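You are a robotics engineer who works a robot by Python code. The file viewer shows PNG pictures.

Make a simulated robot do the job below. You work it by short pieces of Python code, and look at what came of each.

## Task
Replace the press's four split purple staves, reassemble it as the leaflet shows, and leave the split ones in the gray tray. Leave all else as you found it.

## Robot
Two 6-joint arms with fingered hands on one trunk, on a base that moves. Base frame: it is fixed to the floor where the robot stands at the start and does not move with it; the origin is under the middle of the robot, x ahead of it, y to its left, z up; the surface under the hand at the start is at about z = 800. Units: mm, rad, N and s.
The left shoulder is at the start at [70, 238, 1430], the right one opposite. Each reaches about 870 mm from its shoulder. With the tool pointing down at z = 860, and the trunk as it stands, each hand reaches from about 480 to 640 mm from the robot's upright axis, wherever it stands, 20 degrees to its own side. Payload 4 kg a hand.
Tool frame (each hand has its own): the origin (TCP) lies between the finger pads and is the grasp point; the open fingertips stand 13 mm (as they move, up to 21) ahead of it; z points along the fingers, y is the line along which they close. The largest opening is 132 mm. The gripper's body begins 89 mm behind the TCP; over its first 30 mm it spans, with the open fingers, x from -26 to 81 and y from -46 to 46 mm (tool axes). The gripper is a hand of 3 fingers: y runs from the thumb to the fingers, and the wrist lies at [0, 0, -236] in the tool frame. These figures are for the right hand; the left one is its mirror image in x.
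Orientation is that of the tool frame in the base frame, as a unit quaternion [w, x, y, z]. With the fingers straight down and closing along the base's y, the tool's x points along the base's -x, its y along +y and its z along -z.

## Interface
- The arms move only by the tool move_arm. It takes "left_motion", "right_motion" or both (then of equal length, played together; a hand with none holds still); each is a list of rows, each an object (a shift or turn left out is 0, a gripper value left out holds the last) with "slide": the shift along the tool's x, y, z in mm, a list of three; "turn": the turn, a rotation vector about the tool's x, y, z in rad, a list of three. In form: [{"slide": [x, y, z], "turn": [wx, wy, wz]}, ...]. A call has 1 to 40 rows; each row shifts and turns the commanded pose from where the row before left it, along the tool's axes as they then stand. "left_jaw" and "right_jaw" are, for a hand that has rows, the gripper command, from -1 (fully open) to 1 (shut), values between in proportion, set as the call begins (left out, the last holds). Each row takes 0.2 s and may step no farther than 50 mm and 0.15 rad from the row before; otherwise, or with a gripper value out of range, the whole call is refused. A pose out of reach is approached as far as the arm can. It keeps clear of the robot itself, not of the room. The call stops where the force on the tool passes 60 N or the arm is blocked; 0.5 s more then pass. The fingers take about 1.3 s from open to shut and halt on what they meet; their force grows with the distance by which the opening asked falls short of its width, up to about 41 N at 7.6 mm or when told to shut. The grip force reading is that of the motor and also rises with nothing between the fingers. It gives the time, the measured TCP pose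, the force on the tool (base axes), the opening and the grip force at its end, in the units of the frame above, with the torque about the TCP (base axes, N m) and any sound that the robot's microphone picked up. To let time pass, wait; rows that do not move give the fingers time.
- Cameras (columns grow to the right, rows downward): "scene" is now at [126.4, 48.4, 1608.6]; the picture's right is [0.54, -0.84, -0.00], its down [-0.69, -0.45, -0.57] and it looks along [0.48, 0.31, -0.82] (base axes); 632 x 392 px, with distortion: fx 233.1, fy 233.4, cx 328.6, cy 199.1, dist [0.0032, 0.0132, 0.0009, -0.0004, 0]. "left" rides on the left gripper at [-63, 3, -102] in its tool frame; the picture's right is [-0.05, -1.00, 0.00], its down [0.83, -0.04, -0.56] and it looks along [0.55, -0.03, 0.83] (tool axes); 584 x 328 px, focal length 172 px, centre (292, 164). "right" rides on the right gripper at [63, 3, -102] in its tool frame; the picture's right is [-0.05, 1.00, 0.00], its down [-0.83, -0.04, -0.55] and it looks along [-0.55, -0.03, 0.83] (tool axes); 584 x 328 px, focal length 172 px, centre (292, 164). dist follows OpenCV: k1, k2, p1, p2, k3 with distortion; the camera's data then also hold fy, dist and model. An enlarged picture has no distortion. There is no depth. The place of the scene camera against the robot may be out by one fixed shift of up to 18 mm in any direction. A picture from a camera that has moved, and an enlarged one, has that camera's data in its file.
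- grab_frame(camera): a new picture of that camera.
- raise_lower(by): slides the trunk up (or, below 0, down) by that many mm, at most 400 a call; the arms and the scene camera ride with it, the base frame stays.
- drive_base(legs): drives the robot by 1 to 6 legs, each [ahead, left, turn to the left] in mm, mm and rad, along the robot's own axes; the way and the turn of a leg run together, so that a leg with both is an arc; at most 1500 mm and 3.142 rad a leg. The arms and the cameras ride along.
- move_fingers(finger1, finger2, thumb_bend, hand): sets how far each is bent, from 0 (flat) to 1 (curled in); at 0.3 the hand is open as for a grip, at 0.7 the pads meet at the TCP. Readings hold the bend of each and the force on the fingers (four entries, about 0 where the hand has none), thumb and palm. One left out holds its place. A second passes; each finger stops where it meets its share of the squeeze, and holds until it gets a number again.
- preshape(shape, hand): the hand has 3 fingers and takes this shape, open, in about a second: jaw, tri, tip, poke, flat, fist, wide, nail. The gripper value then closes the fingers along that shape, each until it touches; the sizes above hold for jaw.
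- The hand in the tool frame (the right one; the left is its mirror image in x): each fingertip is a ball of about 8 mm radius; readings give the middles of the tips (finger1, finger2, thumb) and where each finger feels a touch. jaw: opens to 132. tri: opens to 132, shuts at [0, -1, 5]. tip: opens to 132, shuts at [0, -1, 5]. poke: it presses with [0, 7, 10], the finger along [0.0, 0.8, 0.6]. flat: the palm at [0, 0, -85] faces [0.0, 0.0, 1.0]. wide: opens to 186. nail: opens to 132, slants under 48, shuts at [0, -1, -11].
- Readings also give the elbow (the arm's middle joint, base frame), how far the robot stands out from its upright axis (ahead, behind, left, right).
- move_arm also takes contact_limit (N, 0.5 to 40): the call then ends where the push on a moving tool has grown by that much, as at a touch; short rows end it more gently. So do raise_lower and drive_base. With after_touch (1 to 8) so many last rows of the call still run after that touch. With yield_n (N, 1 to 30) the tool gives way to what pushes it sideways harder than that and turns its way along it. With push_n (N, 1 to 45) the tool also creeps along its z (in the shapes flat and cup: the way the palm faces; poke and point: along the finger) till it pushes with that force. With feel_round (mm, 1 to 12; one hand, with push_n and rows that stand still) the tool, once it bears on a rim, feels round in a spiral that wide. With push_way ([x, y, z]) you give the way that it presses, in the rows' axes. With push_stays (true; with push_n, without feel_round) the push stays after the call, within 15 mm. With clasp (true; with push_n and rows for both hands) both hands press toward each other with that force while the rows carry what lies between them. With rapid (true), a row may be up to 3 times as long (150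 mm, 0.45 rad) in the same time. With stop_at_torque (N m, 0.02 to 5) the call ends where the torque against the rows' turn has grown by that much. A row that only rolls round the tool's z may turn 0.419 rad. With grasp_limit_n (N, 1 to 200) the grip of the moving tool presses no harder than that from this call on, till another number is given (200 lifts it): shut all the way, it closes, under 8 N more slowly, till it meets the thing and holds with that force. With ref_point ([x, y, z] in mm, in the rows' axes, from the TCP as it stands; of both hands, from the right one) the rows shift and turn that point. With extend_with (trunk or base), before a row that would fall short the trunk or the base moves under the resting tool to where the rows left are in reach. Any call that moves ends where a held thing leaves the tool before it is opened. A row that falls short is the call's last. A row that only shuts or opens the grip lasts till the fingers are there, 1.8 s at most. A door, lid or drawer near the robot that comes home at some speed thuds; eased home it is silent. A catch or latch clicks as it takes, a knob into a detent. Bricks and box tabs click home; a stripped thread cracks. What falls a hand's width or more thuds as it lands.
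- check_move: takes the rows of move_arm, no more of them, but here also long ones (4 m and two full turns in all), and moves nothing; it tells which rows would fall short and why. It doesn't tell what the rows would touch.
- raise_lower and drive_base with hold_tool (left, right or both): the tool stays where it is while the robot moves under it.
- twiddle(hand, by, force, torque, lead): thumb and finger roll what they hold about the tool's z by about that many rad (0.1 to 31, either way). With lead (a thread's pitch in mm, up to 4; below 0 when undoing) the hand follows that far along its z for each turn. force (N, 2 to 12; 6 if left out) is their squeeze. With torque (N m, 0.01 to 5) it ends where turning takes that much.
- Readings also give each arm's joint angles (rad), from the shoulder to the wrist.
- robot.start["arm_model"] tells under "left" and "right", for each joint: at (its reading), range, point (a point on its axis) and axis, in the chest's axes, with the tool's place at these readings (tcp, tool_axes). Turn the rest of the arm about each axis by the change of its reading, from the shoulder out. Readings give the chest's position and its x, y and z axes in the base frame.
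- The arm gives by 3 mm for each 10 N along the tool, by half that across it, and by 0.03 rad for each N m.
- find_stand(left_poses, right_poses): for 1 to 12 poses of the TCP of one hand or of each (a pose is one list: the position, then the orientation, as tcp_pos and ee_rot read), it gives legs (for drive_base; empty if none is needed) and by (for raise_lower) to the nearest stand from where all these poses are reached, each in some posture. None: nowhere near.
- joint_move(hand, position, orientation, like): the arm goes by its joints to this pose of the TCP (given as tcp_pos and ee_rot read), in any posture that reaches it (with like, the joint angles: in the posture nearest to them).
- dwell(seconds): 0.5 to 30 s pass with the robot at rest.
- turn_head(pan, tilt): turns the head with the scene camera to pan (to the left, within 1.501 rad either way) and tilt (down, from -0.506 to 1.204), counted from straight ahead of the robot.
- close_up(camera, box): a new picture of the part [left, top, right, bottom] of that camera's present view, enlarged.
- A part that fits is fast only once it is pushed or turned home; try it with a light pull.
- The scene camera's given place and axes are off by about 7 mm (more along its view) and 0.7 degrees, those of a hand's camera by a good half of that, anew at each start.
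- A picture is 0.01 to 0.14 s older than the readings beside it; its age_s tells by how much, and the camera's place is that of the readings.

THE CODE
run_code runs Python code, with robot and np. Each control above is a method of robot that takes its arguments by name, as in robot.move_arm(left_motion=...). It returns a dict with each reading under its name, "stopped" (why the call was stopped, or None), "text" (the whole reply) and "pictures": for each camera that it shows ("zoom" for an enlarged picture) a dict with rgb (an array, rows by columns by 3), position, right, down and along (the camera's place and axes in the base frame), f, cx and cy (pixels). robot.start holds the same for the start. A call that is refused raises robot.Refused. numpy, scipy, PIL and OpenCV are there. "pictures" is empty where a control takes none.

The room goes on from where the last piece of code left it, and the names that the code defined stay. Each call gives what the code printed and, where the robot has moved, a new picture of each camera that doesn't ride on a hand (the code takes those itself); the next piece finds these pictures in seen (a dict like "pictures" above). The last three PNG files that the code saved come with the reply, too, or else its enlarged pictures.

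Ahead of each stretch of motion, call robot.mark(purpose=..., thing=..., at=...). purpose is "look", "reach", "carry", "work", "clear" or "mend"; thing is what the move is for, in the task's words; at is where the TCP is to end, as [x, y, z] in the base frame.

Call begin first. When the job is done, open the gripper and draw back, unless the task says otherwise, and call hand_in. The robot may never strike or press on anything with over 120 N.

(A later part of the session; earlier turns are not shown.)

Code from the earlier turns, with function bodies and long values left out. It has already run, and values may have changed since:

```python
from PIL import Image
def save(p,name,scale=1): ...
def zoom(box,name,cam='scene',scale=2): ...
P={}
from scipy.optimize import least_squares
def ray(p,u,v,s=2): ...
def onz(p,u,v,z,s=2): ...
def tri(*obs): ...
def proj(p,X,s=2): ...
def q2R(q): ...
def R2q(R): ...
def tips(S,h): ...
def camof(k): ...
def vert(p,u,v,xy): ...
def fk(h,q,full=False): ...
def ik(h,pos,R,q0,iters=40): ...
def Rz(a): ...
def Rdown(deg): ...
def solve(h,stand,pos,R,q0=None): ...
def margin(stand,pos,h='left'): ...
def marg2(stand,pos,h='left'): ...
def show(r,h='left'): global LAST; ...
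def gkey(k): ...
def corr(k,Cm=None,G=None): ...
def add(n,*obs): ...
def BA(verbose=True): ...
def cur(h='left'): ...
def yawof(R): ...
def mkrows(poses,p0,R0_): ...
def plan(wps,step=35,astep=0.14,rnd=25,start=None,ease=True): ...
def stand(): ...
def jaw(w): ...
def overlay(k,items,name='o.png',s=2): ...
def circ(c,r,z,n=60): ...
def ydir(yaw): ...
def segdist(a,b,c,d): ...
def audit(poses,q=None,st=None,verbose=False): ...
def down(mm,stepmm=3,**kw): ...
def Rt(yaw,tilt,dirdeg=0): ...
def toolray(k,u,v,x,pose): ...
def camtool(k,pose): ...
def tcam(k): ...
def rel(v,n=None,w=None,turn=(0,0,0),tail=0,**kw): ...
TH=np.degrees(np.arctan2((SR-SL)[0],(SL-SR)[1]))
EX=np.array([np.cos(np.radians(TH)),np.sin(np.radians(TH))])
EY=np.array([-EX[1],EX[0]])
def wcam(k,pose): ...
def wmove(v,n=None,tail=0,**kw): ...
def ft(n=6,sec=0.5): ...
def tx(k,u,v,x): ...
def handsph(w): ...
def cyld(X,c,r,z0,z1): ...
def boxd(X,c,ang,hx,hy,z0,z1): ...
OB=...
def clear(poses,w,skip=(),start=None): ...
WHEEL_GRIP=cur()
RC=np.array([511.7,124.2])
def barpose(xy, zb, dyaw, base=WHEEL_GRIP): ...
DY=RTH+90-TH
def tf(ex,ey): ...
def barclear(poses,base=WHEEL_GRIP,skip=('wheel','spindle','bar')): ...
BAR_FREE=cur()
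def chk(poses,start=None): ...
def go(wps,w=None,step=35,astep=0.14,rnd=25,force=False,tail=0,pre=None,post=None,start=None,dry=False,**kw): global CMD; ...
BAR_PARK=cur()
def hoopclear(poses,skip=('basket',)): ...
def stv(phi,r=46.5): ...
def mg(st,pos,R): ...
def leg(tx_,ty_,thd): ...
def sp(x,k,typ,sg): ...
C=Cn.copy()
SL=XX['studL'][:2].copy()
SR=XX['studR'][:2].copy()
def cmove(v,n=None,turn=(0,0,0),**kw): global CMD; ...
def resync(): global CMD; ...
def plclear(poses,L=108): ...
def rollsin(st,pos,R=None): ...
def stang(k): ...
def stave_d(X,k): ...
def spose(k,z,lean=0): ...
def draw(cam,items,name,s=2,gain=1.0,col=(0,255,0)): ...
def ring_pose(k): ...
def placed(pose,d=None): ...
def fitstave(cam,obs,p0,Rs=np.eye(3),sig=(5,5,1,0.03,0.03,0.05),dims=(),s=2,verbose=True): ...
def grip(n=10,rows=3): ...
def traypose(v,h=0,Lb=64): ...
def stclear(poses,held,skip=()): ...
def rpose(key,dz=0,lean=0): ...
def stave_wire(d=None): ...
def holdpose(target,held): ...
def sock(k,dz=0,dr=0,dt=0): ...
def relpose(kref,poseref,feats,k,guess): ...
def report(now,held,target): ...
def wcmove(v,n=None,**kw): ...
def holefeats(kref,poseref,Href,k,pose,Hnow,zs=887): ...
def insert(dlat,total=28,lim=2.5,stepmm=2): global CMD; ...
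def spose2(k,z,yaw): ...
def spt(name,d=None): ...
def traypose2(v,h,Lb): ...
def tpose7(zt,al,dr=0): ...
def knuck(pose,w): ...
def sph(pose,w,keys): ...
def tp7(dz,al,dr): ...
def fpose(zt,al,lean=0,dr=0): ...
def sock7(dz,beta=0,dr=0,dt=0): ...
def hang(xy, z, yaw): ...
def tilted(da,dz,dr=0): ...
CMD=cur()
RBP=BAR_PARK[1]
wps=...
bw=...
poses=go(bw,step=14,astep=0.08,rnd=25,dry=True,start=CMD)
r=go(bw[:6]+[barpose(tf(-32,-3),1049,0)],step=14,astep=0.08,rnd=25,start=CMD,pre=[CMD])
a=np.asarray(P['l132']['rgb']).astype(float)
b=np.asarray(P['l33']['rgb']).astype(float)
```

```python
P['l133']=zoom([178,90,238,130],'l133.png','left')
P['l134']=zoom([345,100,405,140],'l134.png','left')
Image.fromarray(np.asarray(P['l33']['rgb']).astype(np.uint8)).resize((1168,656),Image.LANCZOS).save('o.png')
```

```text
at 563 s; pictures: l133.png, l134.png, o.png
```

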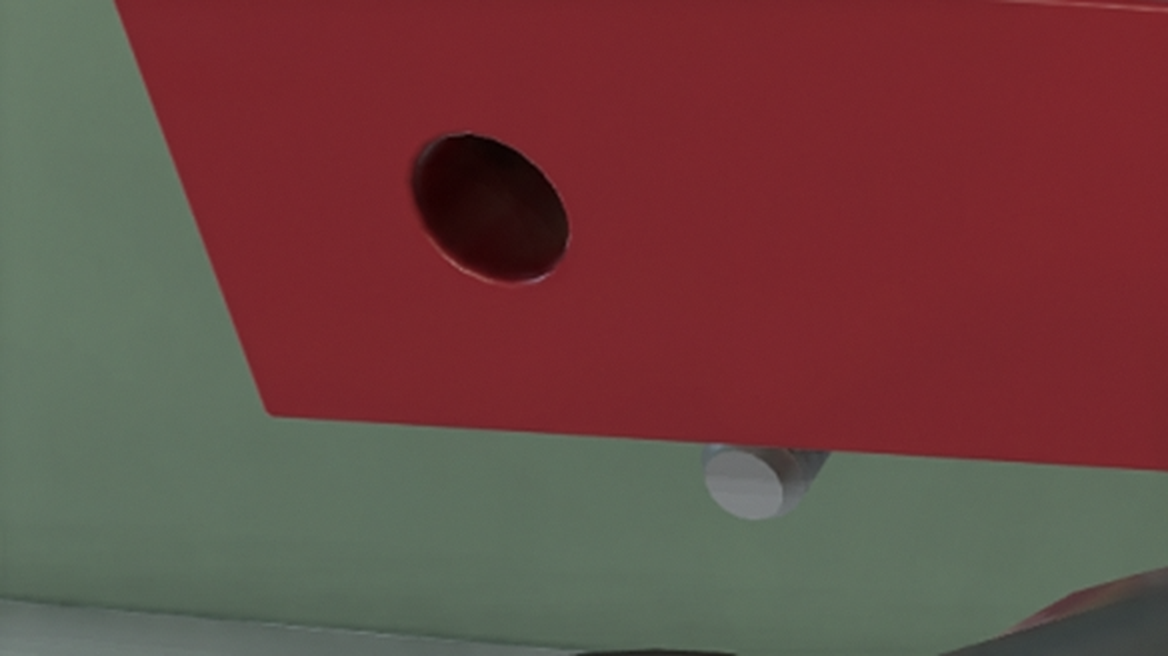

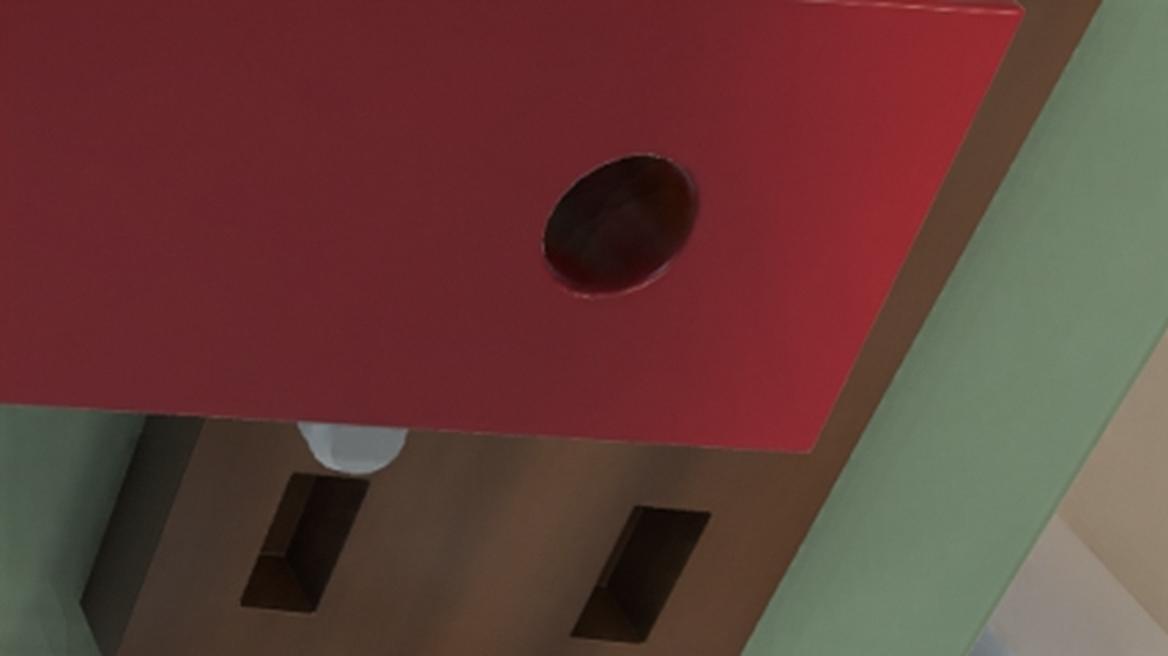

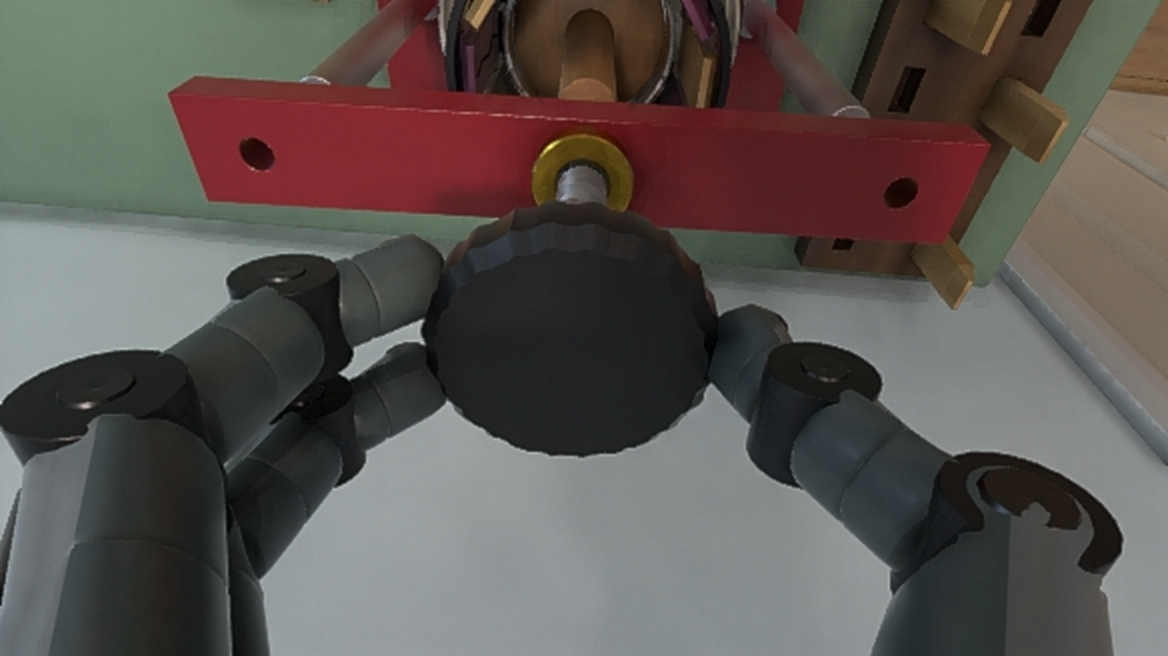

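```python
from scipy.optimize import brentq
now=cur(); cR=wcam('l133',now); cL=wcam('l134',now)
def pair(uR,uL,L=189.7):
    f=lambda z:np.linalg.norm(onz(cR,*uR,z)-onz(cL,*uL,z))-L
    z=brentq(f,950,1150); a,b=onz(cR,*uR,z),onz(cL,*uL,z); d=b-a
    return (a+b)/2,np.degrees(np.arctan2(d[1],d[0]))-90
sc,sa=pair((744,486),(362,442)); hc,ha=pair((490,209),(621,226))
print('studs',sc,sa,'holes',hc,ha,'shift',sc-hc,'turn',sa-ha)
# the same for the reference picture, holes only
c33=wcam('l33',BAR_FREE); c29=wcam('l29',WHEEL_GRIP)
for c_,uR,uL in ((c33,(256.5,154),(901,193)),(wcam('l132',now),(264,156),(902,196))):
    cR=cL=c_; print(pair(uR,uL))
print(now[0],CMD[0])
```

```text
studs [ 543.07  318.82 1038.23] 9.632342932329252 holes [ 511.64  313.3  1064.13] 9.064940603467832 shift [ 31.42   5.52 -25.89] turn 0.5674023288614194
(array([ 542.81,  318.64, 1058.09]), 8.947157781927004)
(array([ 511.65,  313.28, 1064.22]), 9.086701209452045)
[ 509.4  310.6 1151. ] [ 511.23  309.18 1149.1 ]
at 563 s; pictures: none, as the robot has not moved
```

```python
Rn=Rz(np.radians(0.4))@CMD[1]
p1=CMD[0]+[20,3.5,-2]; p2=CMD[0]+[31.2,5.4,-6]
r=go([(p1,Rn),(p2,Rn)],step=8,rnd=6,start=CMD)
P['l135']=zoom([150,60,430,240],'l135.png','left')
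a=np.asarray(P['l135']['rgb']).astype(float); b=np.asarray(P['l33']['rgb']).astype(float)
Image.fromarray(((a+b)/2).astype(np.uint8)).resize((1168,656),Image.LANCZOS).save('o.png')
f=robot.grab_frame(camera='right')['pictures']['right']; print(proj(f,[[*SR,1040],[*SL,1040]],1),f['position'])
u,v=proj(f,[[*SR,1040]],1)[0]
P['r135']=zoom([int(u-30),int(v-20),int(u+30),int(v+20)],'r135.png','right')
```

```text
audit: n 6 err 0.0001 roll min 0.18 elbow min 1.42 pitch min -1.99 q6 -1.44..-1.42 leaflet 201
t 564.3 stop None | tcp [541.2, 313.5, 1143.9] yaw -170.3 z [0.136, 0.024, -0.99] F [-0.7, 0.4, -6.8] T [0.01, 0.03, 0.03] w 49.6 ff 29.9 q [0.627, 0.182, 0.0, 1.449, 0.143, -1.932, -1.436] chest [-60.8, 0.4, 1490.4]
    ["left joints allow a turn about the tool's z of: [1.571, -4.363]"]
[[708.16 178.46]
 [952.93 145.84]] [ 414.2 -234.8 1191.4]
Traceback (most recent call last):
  File "code182", line 9, in <module>
    P['r135']=zoom([int(u-30),int(v-20),int(u+30),int(v+20)],'r135.png','right')
              ~~~~^^^^^^^^^^^^^^^^^^^^^^^^^^^^^^^^^^^^^^^^^^^^^^^^^^^^^^^^^^^^^^
  File "code2", line 3, in zoom
    r=robot.close_up(camera=cam,box=box); p=r['pictures']['zoom']; save(p,name,scale); return p
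Refused: 678 is not a number from 0 to 584
at 564 s; pictures: scene, l135.png, o.png
```

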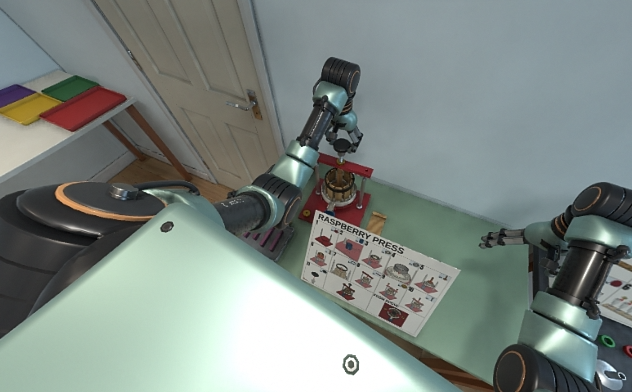

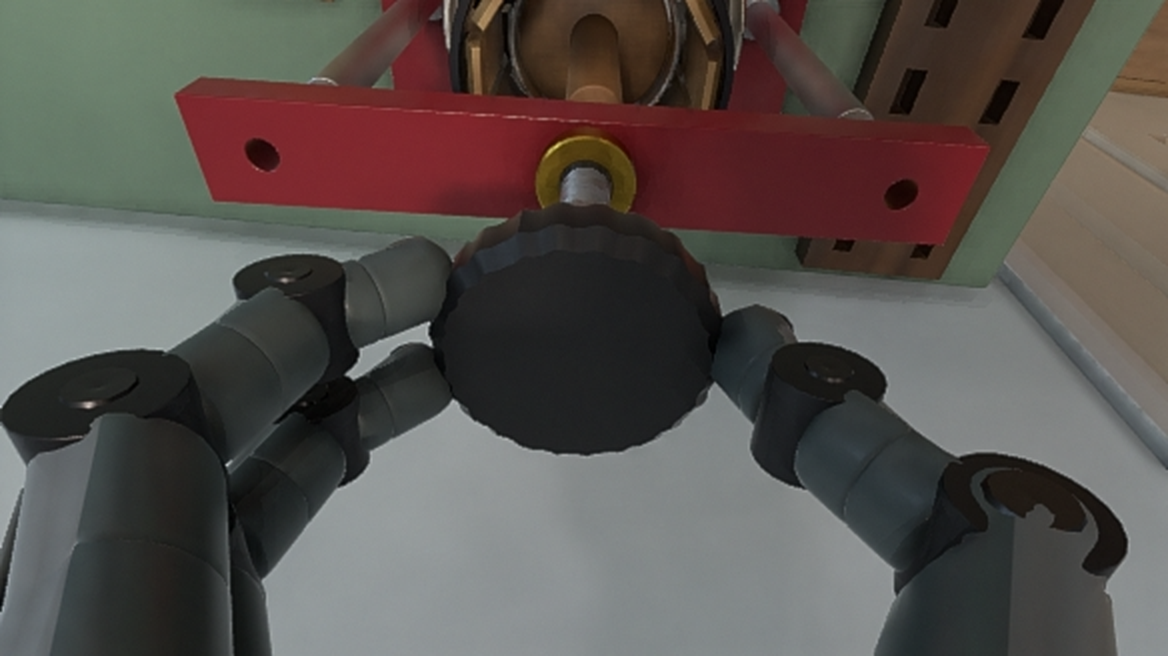

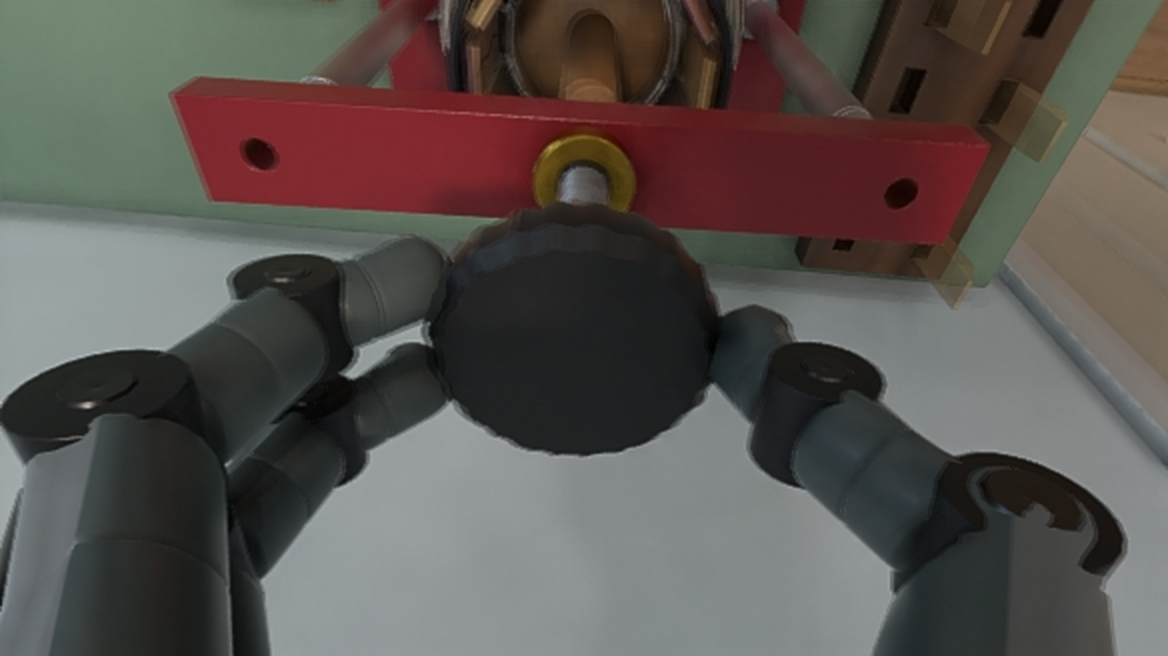

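```python
P['l136']=zoom([178,70,238,110],'l136.png','left')
P['l137']=zoom([345,80,405,120],'l137.png','left')
P['s136']=zoom([345,158,385,190],'s136.png')
```

```text
at 564 s; pictures: l136.png, l137.png, s136.png
```

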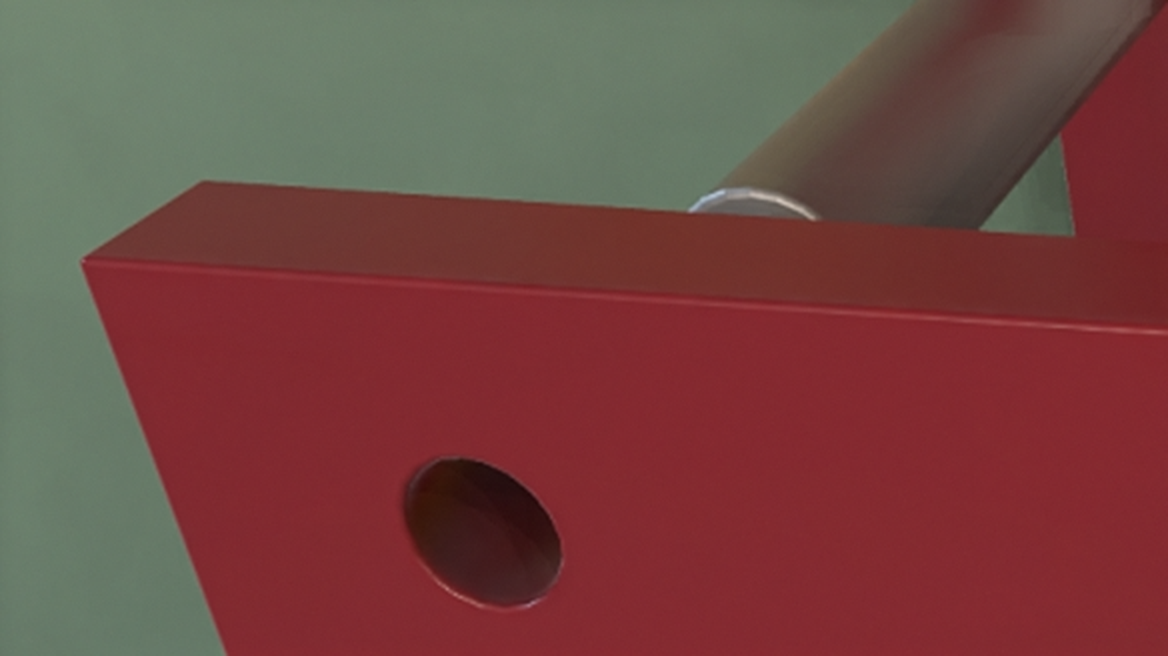

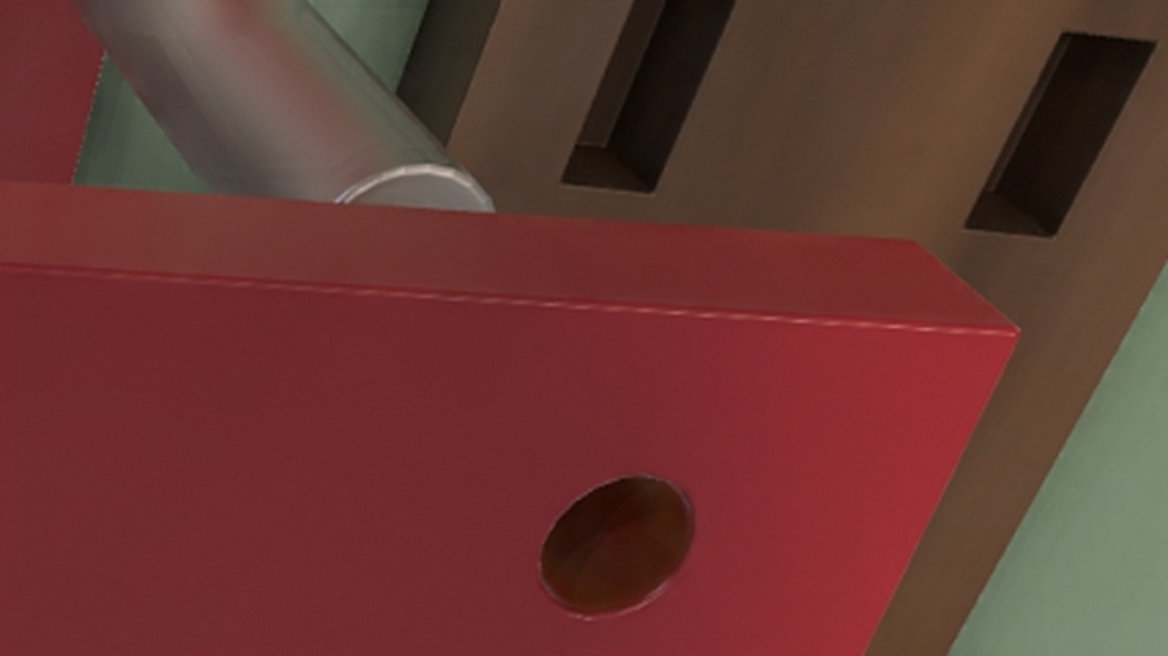

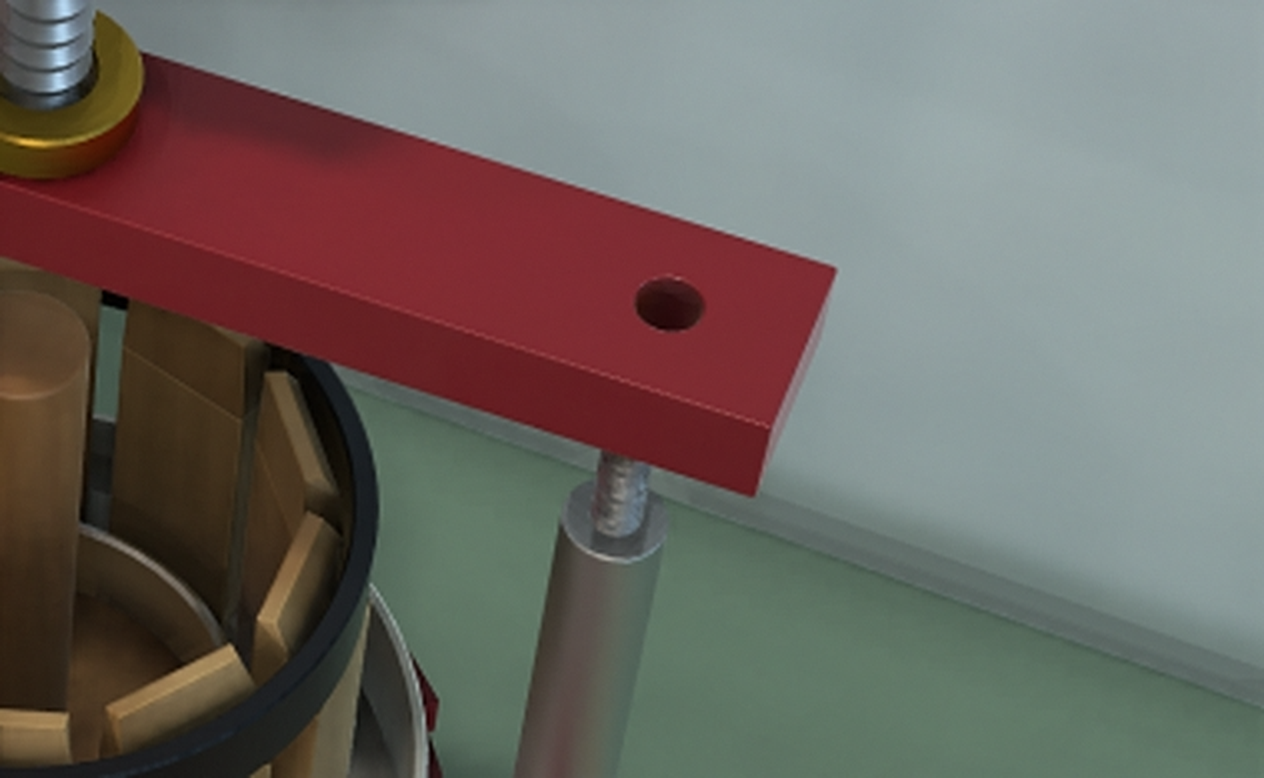

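```python
now=cur(); cR=wcam('l136',now); cL=wcam('l137',now)
aR=[(690,210),(715,192),(742,186),(775,192),(805,205),(820,219)]; aL=[(335,202),(365,180),(400,166),(430,164),(460,171),(482,188),(494,209)]
def f(x):
    c=x[:2]; d=94.85*np.array([-np.sin(x[3]),np.cos(x[3])])
    return np.r_[[np.linalg.norm(onz(cR,u,v,x[2])[:2]-(c-d))-8 for u,v in aR],[np.linalg.norm(onz(cL,u,v,x[2])[:2]-(c+d))-8 for u,v in aL]]
o=least_squares(f,[*C,1006,np.radians(TH)]); print(o.x[:3],np.degrees(o.x[3]),np.round(o.fun,2))
hc,ha=pair((483,533),(617,547)); print(hc,ha); d=o.x[:2]-hc[:2]; print('shift EX,EY',d@EX,d@EY,'turn',np.degrees(o.x[3])-ha)
```

```text
[ 544.16  317.23 1004.4 ] 9.61154102575308 [-0.13  0.02  0.12  0.04  0.07 -0.18  0.   -0.02  0.02 -0.02  0.02  0.01 -0.01]
[ 543.19  315.73 1056.95] 9.134641437012647
shift EX,EY 1.199907613374115 1.3119946991758333 turn 0.4768995887404337
at 564 s; pictures: none, as the robot has not moved
```

```python
Rn=Rz(np.radians(0.45))@CMD[1]; p1=CMD[0]+[*(0.8*EX+1.2*EY),-1]
post=[(p1,Rn),(p1-[0,0,1],Rn)]+[(p1-[0,0,z],Rn) for z in list(np.arange(3,12,2))+list(np.arange(14,44,3))]
robot.mark(purpose='work',thing='crossbar',at=[float(x) for x in WHEEL_GRIP[0]])
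z0=cur()[0][2]
r=go([],post=post,start=CMD,contact_limit=5)
print('went down',z0-cur()[0][2])
P['l138']=zoom([150,60,430,240],'l138.png','left')
P['s138']=zoom([305,145,385,205],'s138.png')
```

```text
audit: n 17 err 0.0000 roll min 0.18 elbow min 1.36 pitch min -1.91 q6 -1.44..-1.43 leaflet 195
t 568.5 stop stopped in row 17 (left hand): the force on the tool changed by as much as was asked; the commanded pose now lies on the row's line, as far along as the tool got | tcp [541.7, 315.4, 1108.0] yaw -169.9 z [0.136, 0.028, -0.99] F [-0.9, 1.2, -3.4] T [-0.03, 0.01, -0.02] w 49.9 ff 29.9 q [0.59, 0.176, 0.0, 1.388, 0.136, -1.838, -1.435] chest [-60.7, 0.5, 1490.3]
    ["left joints allow a turn about the tool's z of: [1.571, -4.363]", "stopped in row 17 (left hand): the force on the tool changed by as much as was asked; the commanded pose now lies on the row's line, as far along as the tool got"]
went down 35.90000000000009
at 568 s; pictures: scene, l138.png, s138.png
```

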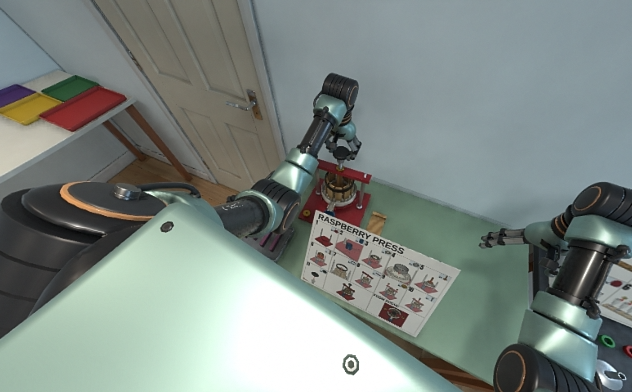

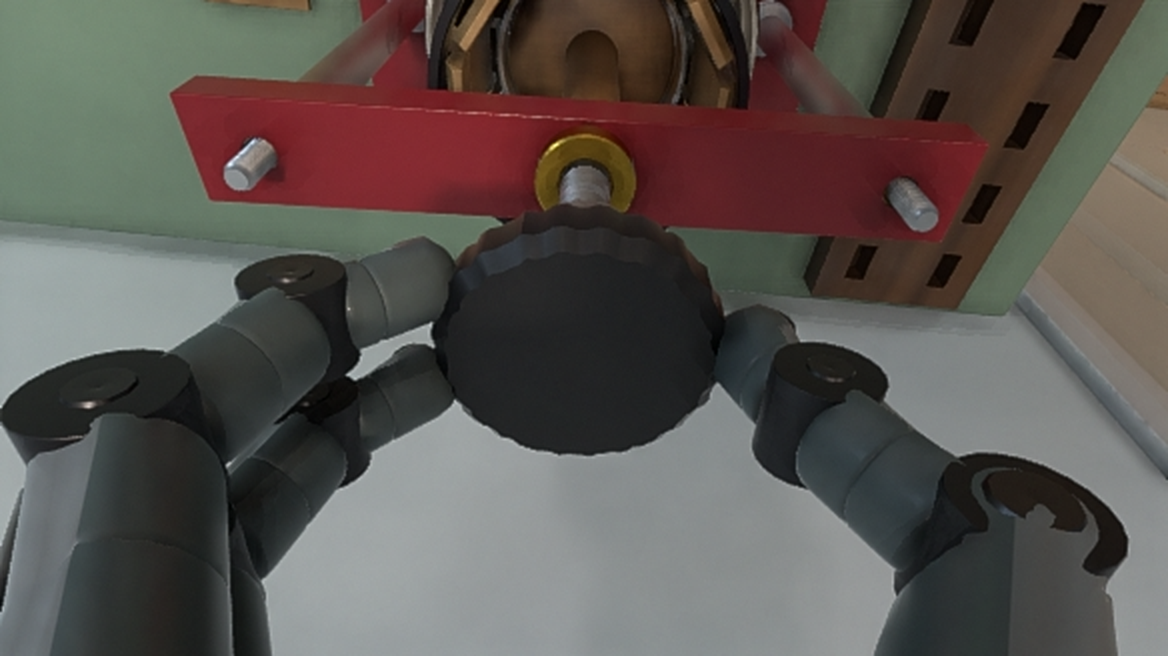

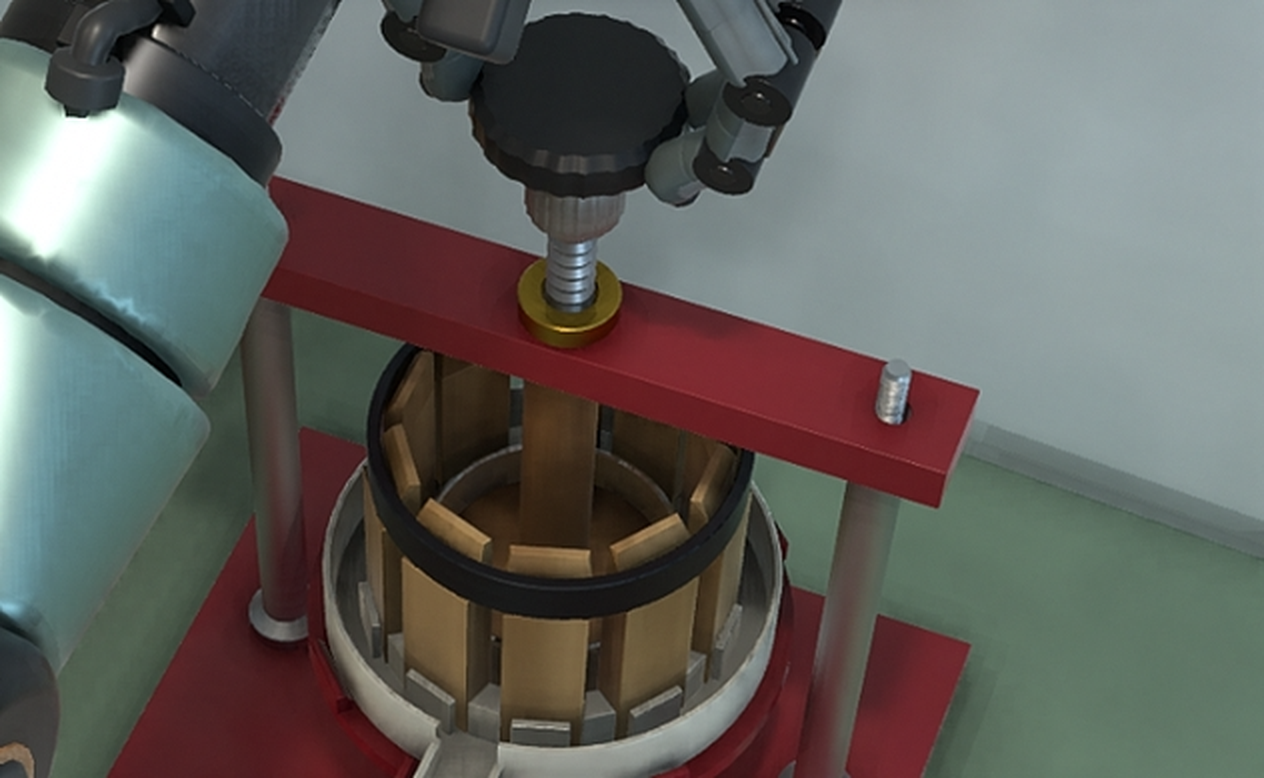

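```python
import linecache
ks_=[k for k in ('l5','l6','l7','l8','l9','l10','l11','l12','l13','l14','l15','l16','l17','l18','l19') if k in P]
im=Image.new('RGB',(1168,984))
for i,k in enumerate(('l7','l10','l11','l14','l16','l19')):
    im.paste(Image.fromarray(np.asarray(P[k]['rgb']).astype(np.uint8)).resize((584,328)),((i%2)*584,(i//2)*328))
for k in ks_: print(k,P[k]['f'],P[k]['cx'],P[k]['cy'],P[k]['position'])
im.save('o.png')
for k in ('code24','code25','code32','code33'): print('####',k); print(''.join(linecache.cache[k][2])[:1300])
```

```text
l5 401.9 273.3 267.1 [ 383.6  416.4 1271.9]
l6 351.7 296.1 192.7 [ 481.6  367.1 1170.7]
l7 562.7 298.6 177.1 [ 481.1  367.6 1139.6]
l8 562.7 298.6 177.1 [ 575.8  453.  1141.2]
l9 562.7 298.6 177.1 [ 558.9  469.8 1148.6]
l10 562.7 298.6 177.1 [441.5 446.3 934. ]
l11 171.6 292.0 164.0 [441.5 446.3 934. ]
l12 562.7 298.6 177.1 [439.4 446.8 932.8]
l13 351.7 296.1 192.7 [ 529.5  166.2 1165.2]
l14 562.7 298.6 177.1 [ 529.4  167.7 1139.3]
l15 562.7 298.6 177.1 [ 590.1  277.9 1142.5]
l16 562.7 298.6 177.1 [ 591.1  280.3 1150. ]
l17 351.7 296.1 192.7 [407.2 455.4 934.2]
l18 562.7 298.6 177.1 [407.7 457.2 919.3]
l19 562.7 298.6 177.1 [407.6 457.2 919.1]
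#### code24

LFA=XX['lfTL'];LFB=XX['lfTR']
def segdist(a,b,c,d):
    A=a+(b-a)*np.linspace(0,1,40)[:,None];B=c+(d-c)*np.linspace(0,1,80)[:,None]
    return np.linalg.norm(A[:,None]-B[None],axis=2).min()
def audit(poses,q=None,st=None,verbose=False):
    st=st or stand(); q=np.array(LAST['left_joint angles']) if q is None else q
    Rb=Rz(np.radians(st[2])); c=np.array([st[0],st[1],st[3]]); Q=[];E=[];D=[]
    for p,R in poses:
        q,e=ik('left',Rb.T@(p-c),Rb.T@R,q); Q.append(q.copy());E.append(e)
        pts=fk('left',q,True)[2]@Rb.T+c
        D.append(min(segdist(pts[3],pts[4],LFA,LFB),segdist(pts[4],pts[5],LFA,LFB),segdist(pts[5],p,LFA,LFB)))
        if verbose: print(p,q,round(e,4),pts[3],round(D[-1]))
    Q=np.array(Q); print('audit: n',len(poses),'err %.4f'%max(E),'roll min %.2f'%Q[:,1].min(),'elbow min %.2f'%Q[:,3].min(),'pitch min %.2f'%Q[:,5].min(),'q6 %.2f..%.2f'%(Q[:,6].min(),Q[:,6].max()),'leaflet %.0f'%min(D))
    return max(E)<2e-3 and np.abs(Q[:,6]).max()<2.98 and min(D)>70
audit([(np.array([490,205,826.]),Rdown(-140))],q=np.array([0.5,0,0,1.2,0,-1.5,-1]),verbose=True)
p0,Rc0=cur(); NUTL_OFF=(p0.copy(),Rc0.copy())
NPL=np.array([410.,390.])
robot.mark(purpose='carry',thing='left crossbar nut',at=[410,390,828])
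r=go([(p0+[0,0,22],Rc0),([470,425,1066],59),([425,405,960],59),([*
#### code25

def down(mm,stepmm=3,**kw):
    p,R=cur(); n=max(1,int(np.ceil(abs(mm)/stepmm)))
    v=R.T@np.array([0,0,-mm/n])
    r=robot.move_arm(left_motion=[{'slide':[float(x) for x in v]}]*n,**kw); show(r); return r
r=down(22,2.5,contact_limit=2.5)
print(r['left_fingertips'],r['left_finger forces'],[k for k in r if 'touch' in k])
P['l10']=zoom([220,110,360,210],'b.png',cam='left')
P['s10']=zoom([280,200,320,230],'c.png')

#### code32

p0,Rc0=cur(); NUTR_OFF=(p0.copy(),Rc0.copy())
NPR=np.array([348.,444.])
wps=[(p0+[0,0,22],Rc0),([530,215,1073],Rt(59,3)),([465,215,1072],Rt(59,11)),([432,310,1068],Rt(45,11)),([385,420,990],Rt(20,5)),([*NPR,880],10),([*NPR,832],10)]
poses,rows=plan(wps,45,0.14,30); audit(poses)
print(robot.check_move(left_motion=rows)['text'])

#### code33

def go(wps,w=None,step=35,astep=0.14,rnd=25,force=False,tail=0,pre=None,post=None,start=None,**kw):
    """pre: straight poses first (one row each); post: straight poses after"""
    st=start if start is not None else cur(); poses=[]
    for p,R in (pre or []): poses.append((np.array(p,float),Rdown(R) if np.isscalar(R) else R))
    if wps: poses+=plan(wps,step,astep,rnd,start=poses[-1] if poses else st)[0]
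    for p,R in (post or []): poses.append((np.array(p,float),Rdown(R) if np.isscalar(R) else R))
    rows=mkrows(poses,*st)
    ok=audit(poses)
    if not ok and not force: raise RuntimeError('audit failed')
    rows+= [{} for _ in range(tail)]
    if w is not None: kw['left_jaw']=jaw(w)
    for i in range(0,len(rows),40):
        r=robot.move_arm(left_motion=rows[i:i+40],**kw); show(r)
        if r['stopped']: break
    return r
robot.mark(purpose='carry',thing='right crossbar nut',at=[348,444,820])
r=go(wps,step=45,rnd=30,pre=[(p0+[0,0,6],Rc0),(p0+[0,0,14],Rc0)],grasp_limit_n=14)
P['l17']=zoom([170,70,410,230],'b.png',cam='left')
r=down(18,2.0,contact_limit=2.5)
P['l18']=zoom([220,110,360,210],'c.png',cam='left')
at 568 s; pictures: o.png
```

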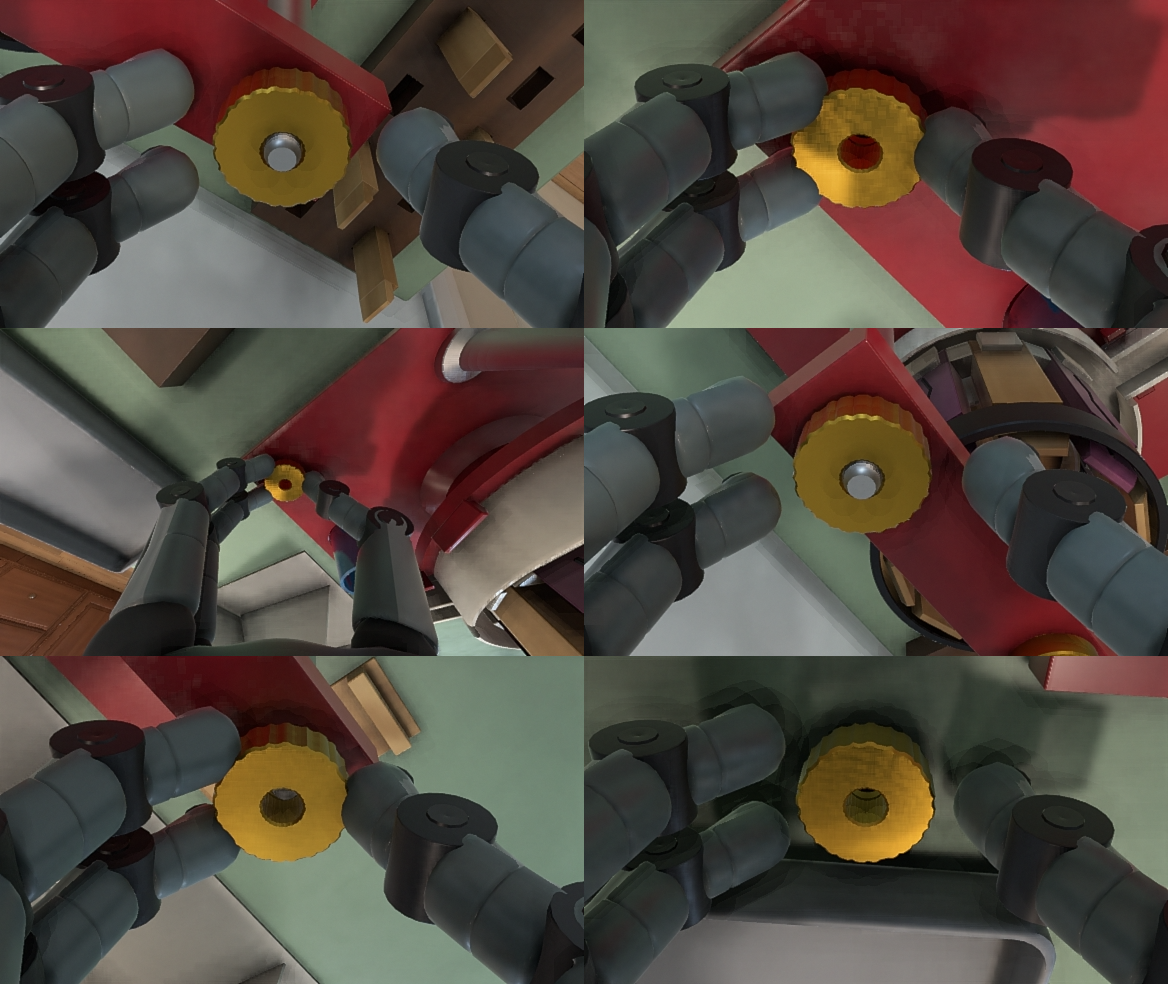

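```python
OB['wheel']=lambda X:cyld(X,C,29,1096,1109); OB['spindle']=lambda X:cyld(X,C,15,1021,1096); OB['bar']=lambda X:boxd(X,C,TH,15.5,115,1006,1021)
p1,R1=cur()[0],CMD[1]; CMD=(p1,R1)
NL=np.array([411.,391.]); YL=-55
wps=[(p1+[-3,0,24],Rt(-170,9,TH)),([490,345,1128],Rt(-150,12,TH)),([440,380,1040],Rt(-115,7,TH)),([415,391,930],-75),([*NL,880],YL),([*NL,858],YL)]
poses=go(wps,step=32,astep=0.14,rnd=18,dry=True,start=CMD)
clear(poses,[70],start=CMD)
```

```text
audit: n 18 err 0.0000 roll min 0.18 elbow min 1.00 pitch min -1.90 q6 -1.43..0.46 leaflet 111
clear: {'wheel': (-7.1, 4), 'spindle': (11.4, 5), 'bar': (23.1, 11), 'hoop': (22.8, 17), 'st4': (25.1, 17), 'nutL': (28.2, 17)}
at 568 s; pictures: scene
```

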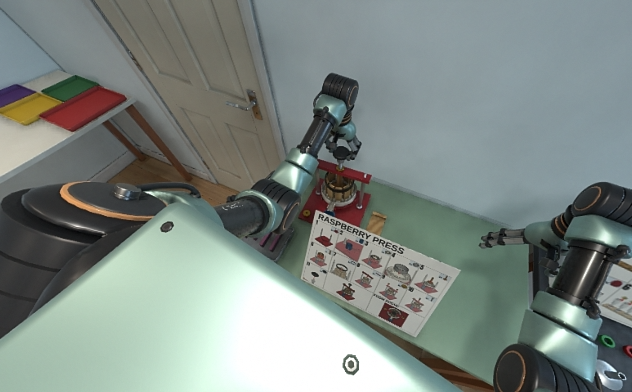

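```python
wps=[(p1+[*(-25*EX),14],Rt(-170,9,TH)),(p1+[*(-70*EX+6*EY),6],Rt(-162,12,TH)),([430,365,1035],Rt(-120,8,TH)),([413,391,930],-75),([*NL,880],YL),([*NL,858],YL)]
poses=go(wps,step=32,astep=0.14,rnd=18,dry=True,start=CMD)
clear(poses,[74],start=CMD)
```

```text
audit: n 18 err 0.0000 roll min 0.19 elbow min 1.00 pitch min -1.91 q6 -1.42..0.46 leaflet 111
clear: {'wheel': (6.8, 0), 'spindle': (22.2, 0), 'hoop': (22.8, 17), 'bar': (28.9, 11), 'st4': (25.1, 17), 'nutL': (29.8, 17)}
at 568 s; pictures: scene
```

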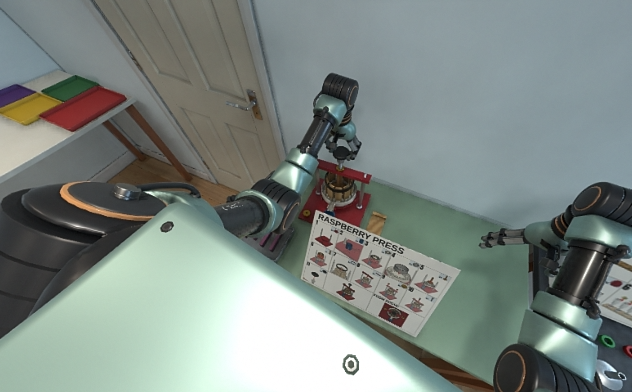

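```python
robot.mark(purpose='clear',thing='crossbar',at=[float(x) for x in wps[1][0]])
r=wcmove((0,0,-1.0),n=1,tail=2,left_jaw=jaw(74)); print(r.get('left_mean force'))
P['l139']=zoom([150,60,430,240],'l139.png','left')
robot.mark(purpose='reach',thing='left crossbar nut',at=[411.0,391.0,831.0])
r=go(wps,step=32,astep=0.14,rnd=18,start=CMD)
P['l140']=zoom([220,95,360,195],'l140.png','left')
P['s140']=zoom([305,145,385,205],'s140.png')
```

```text
t 569.5 stop None | tcp [541.5, 314.1, 1107.0] yaw -169.9 z [0.138, 0.026, -0.99] F [-0.7, -0.4, 0.0] T [-0.01, 0.0, 0.0] w 72.2 ff 0.1 q [0.59, 0.175, 0.0, 1.382, 0.136, -1.831, -1.435] chest [-62.4, 0.4, 1490.8]
    ["left joints allow a turn about the tool's z of: [1.571, -4.363]"]
[-0.2, 0.41, 0.21]
audit: n 18 err 0.0000 roll min 0.18 elbow min 0.98 pitch min -1.91 q6 -1.43..0.46 leaflet 111
t 574.2 stop None | tcp [413.5, 389.8, 857.5] yaw -54.9 z [0.008, -0.002, -1.0] F [0.7, -0.1, 0.2] T [0.02, -0.02, 0.02] w 73.4 ff 0.0 q [0.284, 0.3, 0.0, 0.995, 0.304, -1.295, 0.445] chest [-63.6, 1.4, 1491.1]
    ["left joints allow a turn about the tool's z of: [3.316, -2.443]"]
at 574 s; pictures: scene, l139.png, l140.png, s140.png
```

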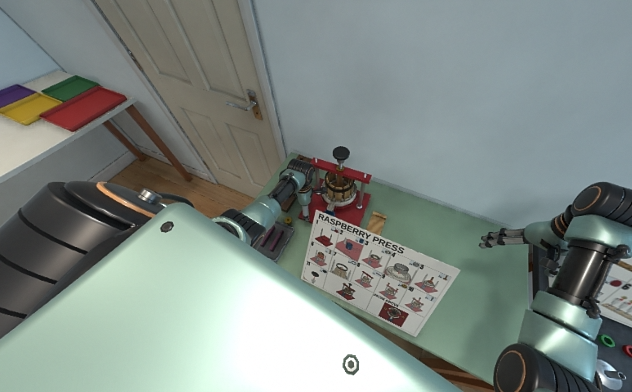

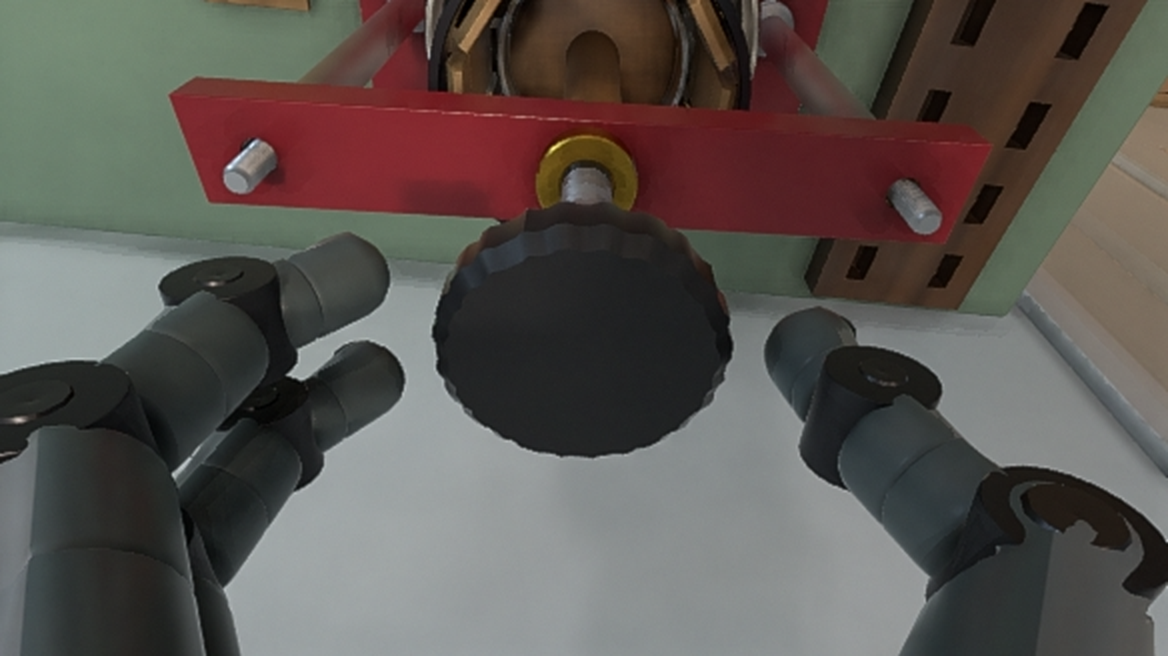

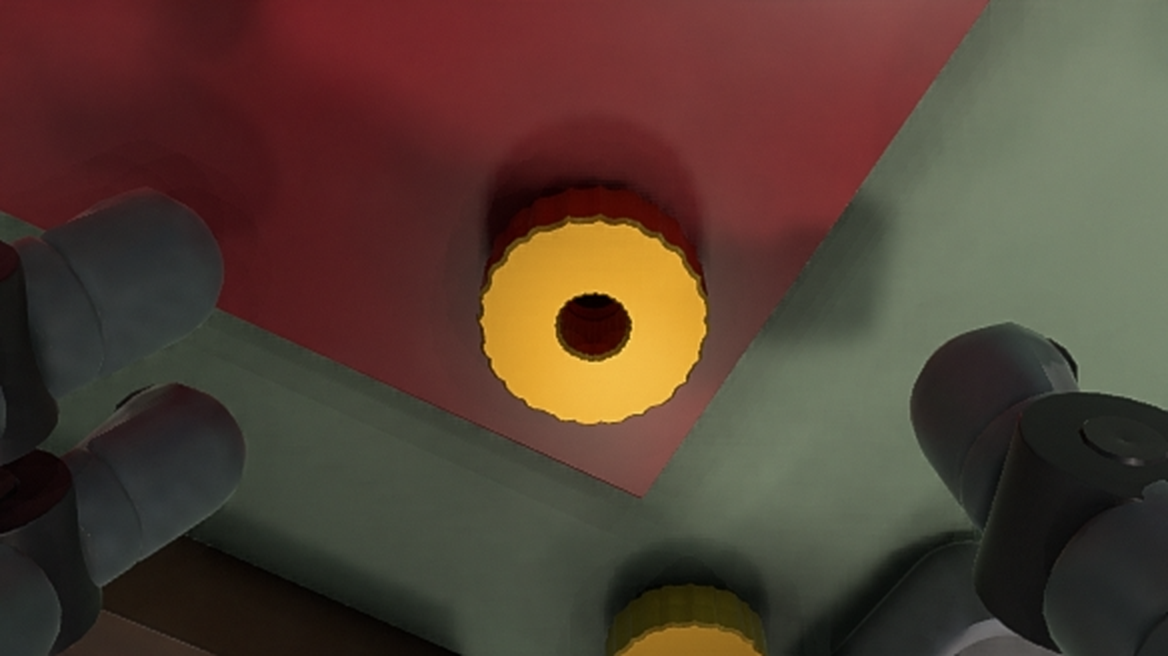

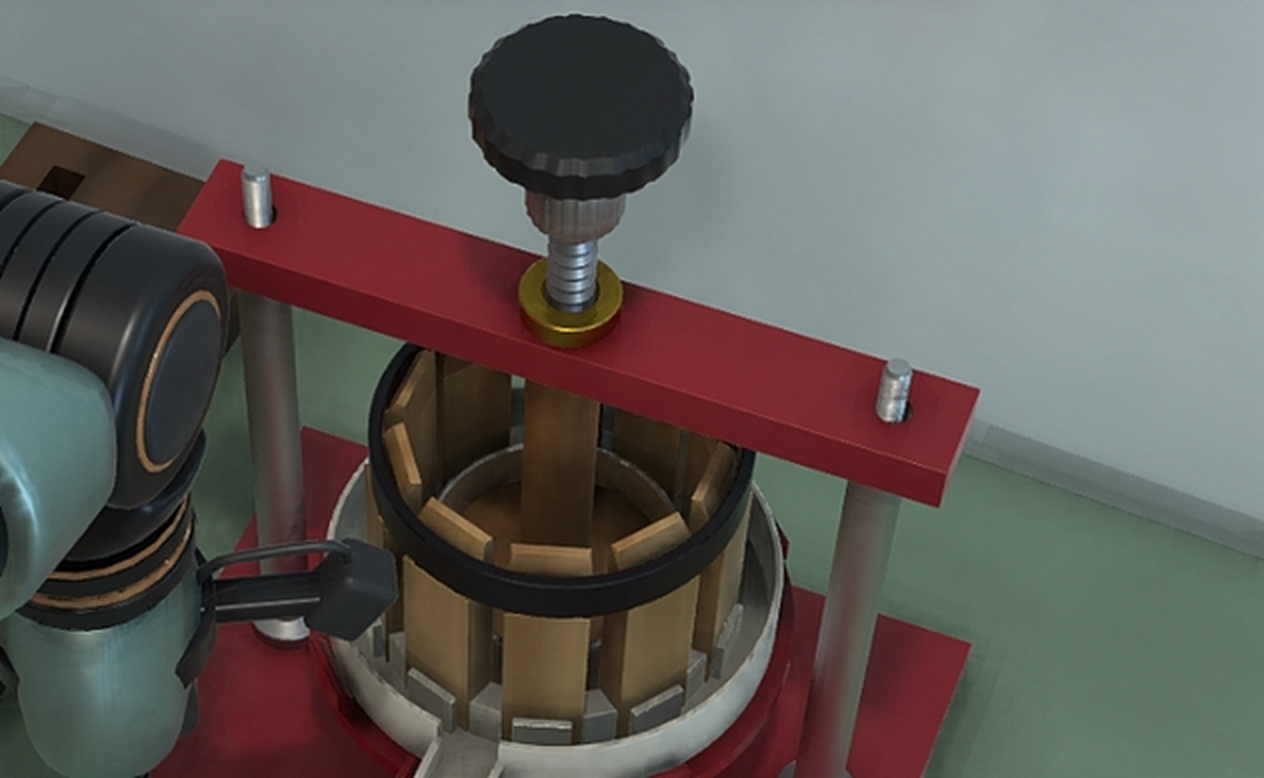

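```python
def nutfit(k,edge,hole=None,R=15.0,z0=10):
    c=tcam(k)
    def f(x): return [np.linalg.norm(onz(c,u,v,x[2])[:2]-x[:2])-R for u,v in edge]
    o=least_squares(f,[0,0,z0]); print('nut top in tool',o.x,np.round(o.fun,2), 'hole',None if hole is None else onz(c,*hole,o.x[2])); return o.x
# reference: the held nut in l16
ref=nutfit('l16',[(430,295),(693,295),(562,180),(562,410)],(565,302),z0=1)
x=nutfit('l140',[(480,320),(709,320),(595,216),(592,424)],(594,326),z0=28)
d=np.array([x[0],x[1]-0.0,x[2]-ref[2]]); print(d)
```

```text
nut top in tool [3.72 0.4  7.81] [-0.13 -0.13  0.14  0.12] hole [3.62 0.03 7.81]
nut top in tool [ 5.29 -3.36 29.64] [-0.11 -0.1   0.11  0.1 ] hole [ 5.29 -3.29 29.64]
[ 5.29 -3.36 21.83]
at 574 s; pictures: none, as the robot has not moved
```

```python
ref=nutfit('l16',[(430,295),(693,295),(562,180),(562,410)],(565,302),R=14.15,z0=1)
x=nutfit('l140',[(480,320),(709,320),(595,216),(592,424)],(594,326),R=14.15,z0=28)
xz=onz(tcam('l140'),594,326,cur()[0][2]-829.5); print('with known height',xz)
d=np.array([(x[0]+xz[0])/2-ref[0],x[1]-0.0,25.0]); print(d)
r=go([(CMD[0]+CMD[1]@(d*[1,1,0.5]),CMD[1]),(CMD[0]+CMD[1]@d,CMD[1])],w=44,step=9,rnd=4,start=CMD)
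P['l141']=zoom([220,110,360,210],'l141.png','left')
```

```text
nut top in tool [-0.02  0.37  1.61] [-0.13 -0.13  0.13  0.12] hole [-0.12  0.01  1.61]
nut top in tool [ 1.46 -3.18 22.21] [-0.1  -0.1   0.1   0.09] hole [ 1.46 -3.12 22.21]
with known height [ 4.45 -3.25 28.  ]
[ 2.97 -3.18 25.  ]
audit: n 4 err 0.0000 roll min 0.28 elbow min 0.85 pitch min -1.28 q6 0.41..0.44 leaflet 103
t 575.5 stop None | tcp [408.5, 389.7, 831.9] yaw -54.9 z [0.008, -0.002, -1.0] F [0.7, 0.5, -0.1] T [-0.04, 0.02, 0.01] w 42.9 ff 0.0 q [0.312, 0.284, 0.0, 0.873, 0.295, -1.201, 0.417] chest [-63.7, 1.4, 1491.1]
    ["left joints allow a turn about the tool's z of: [3.316, -2.443]"]
at 575 s; pictures: scene, l141.png
```

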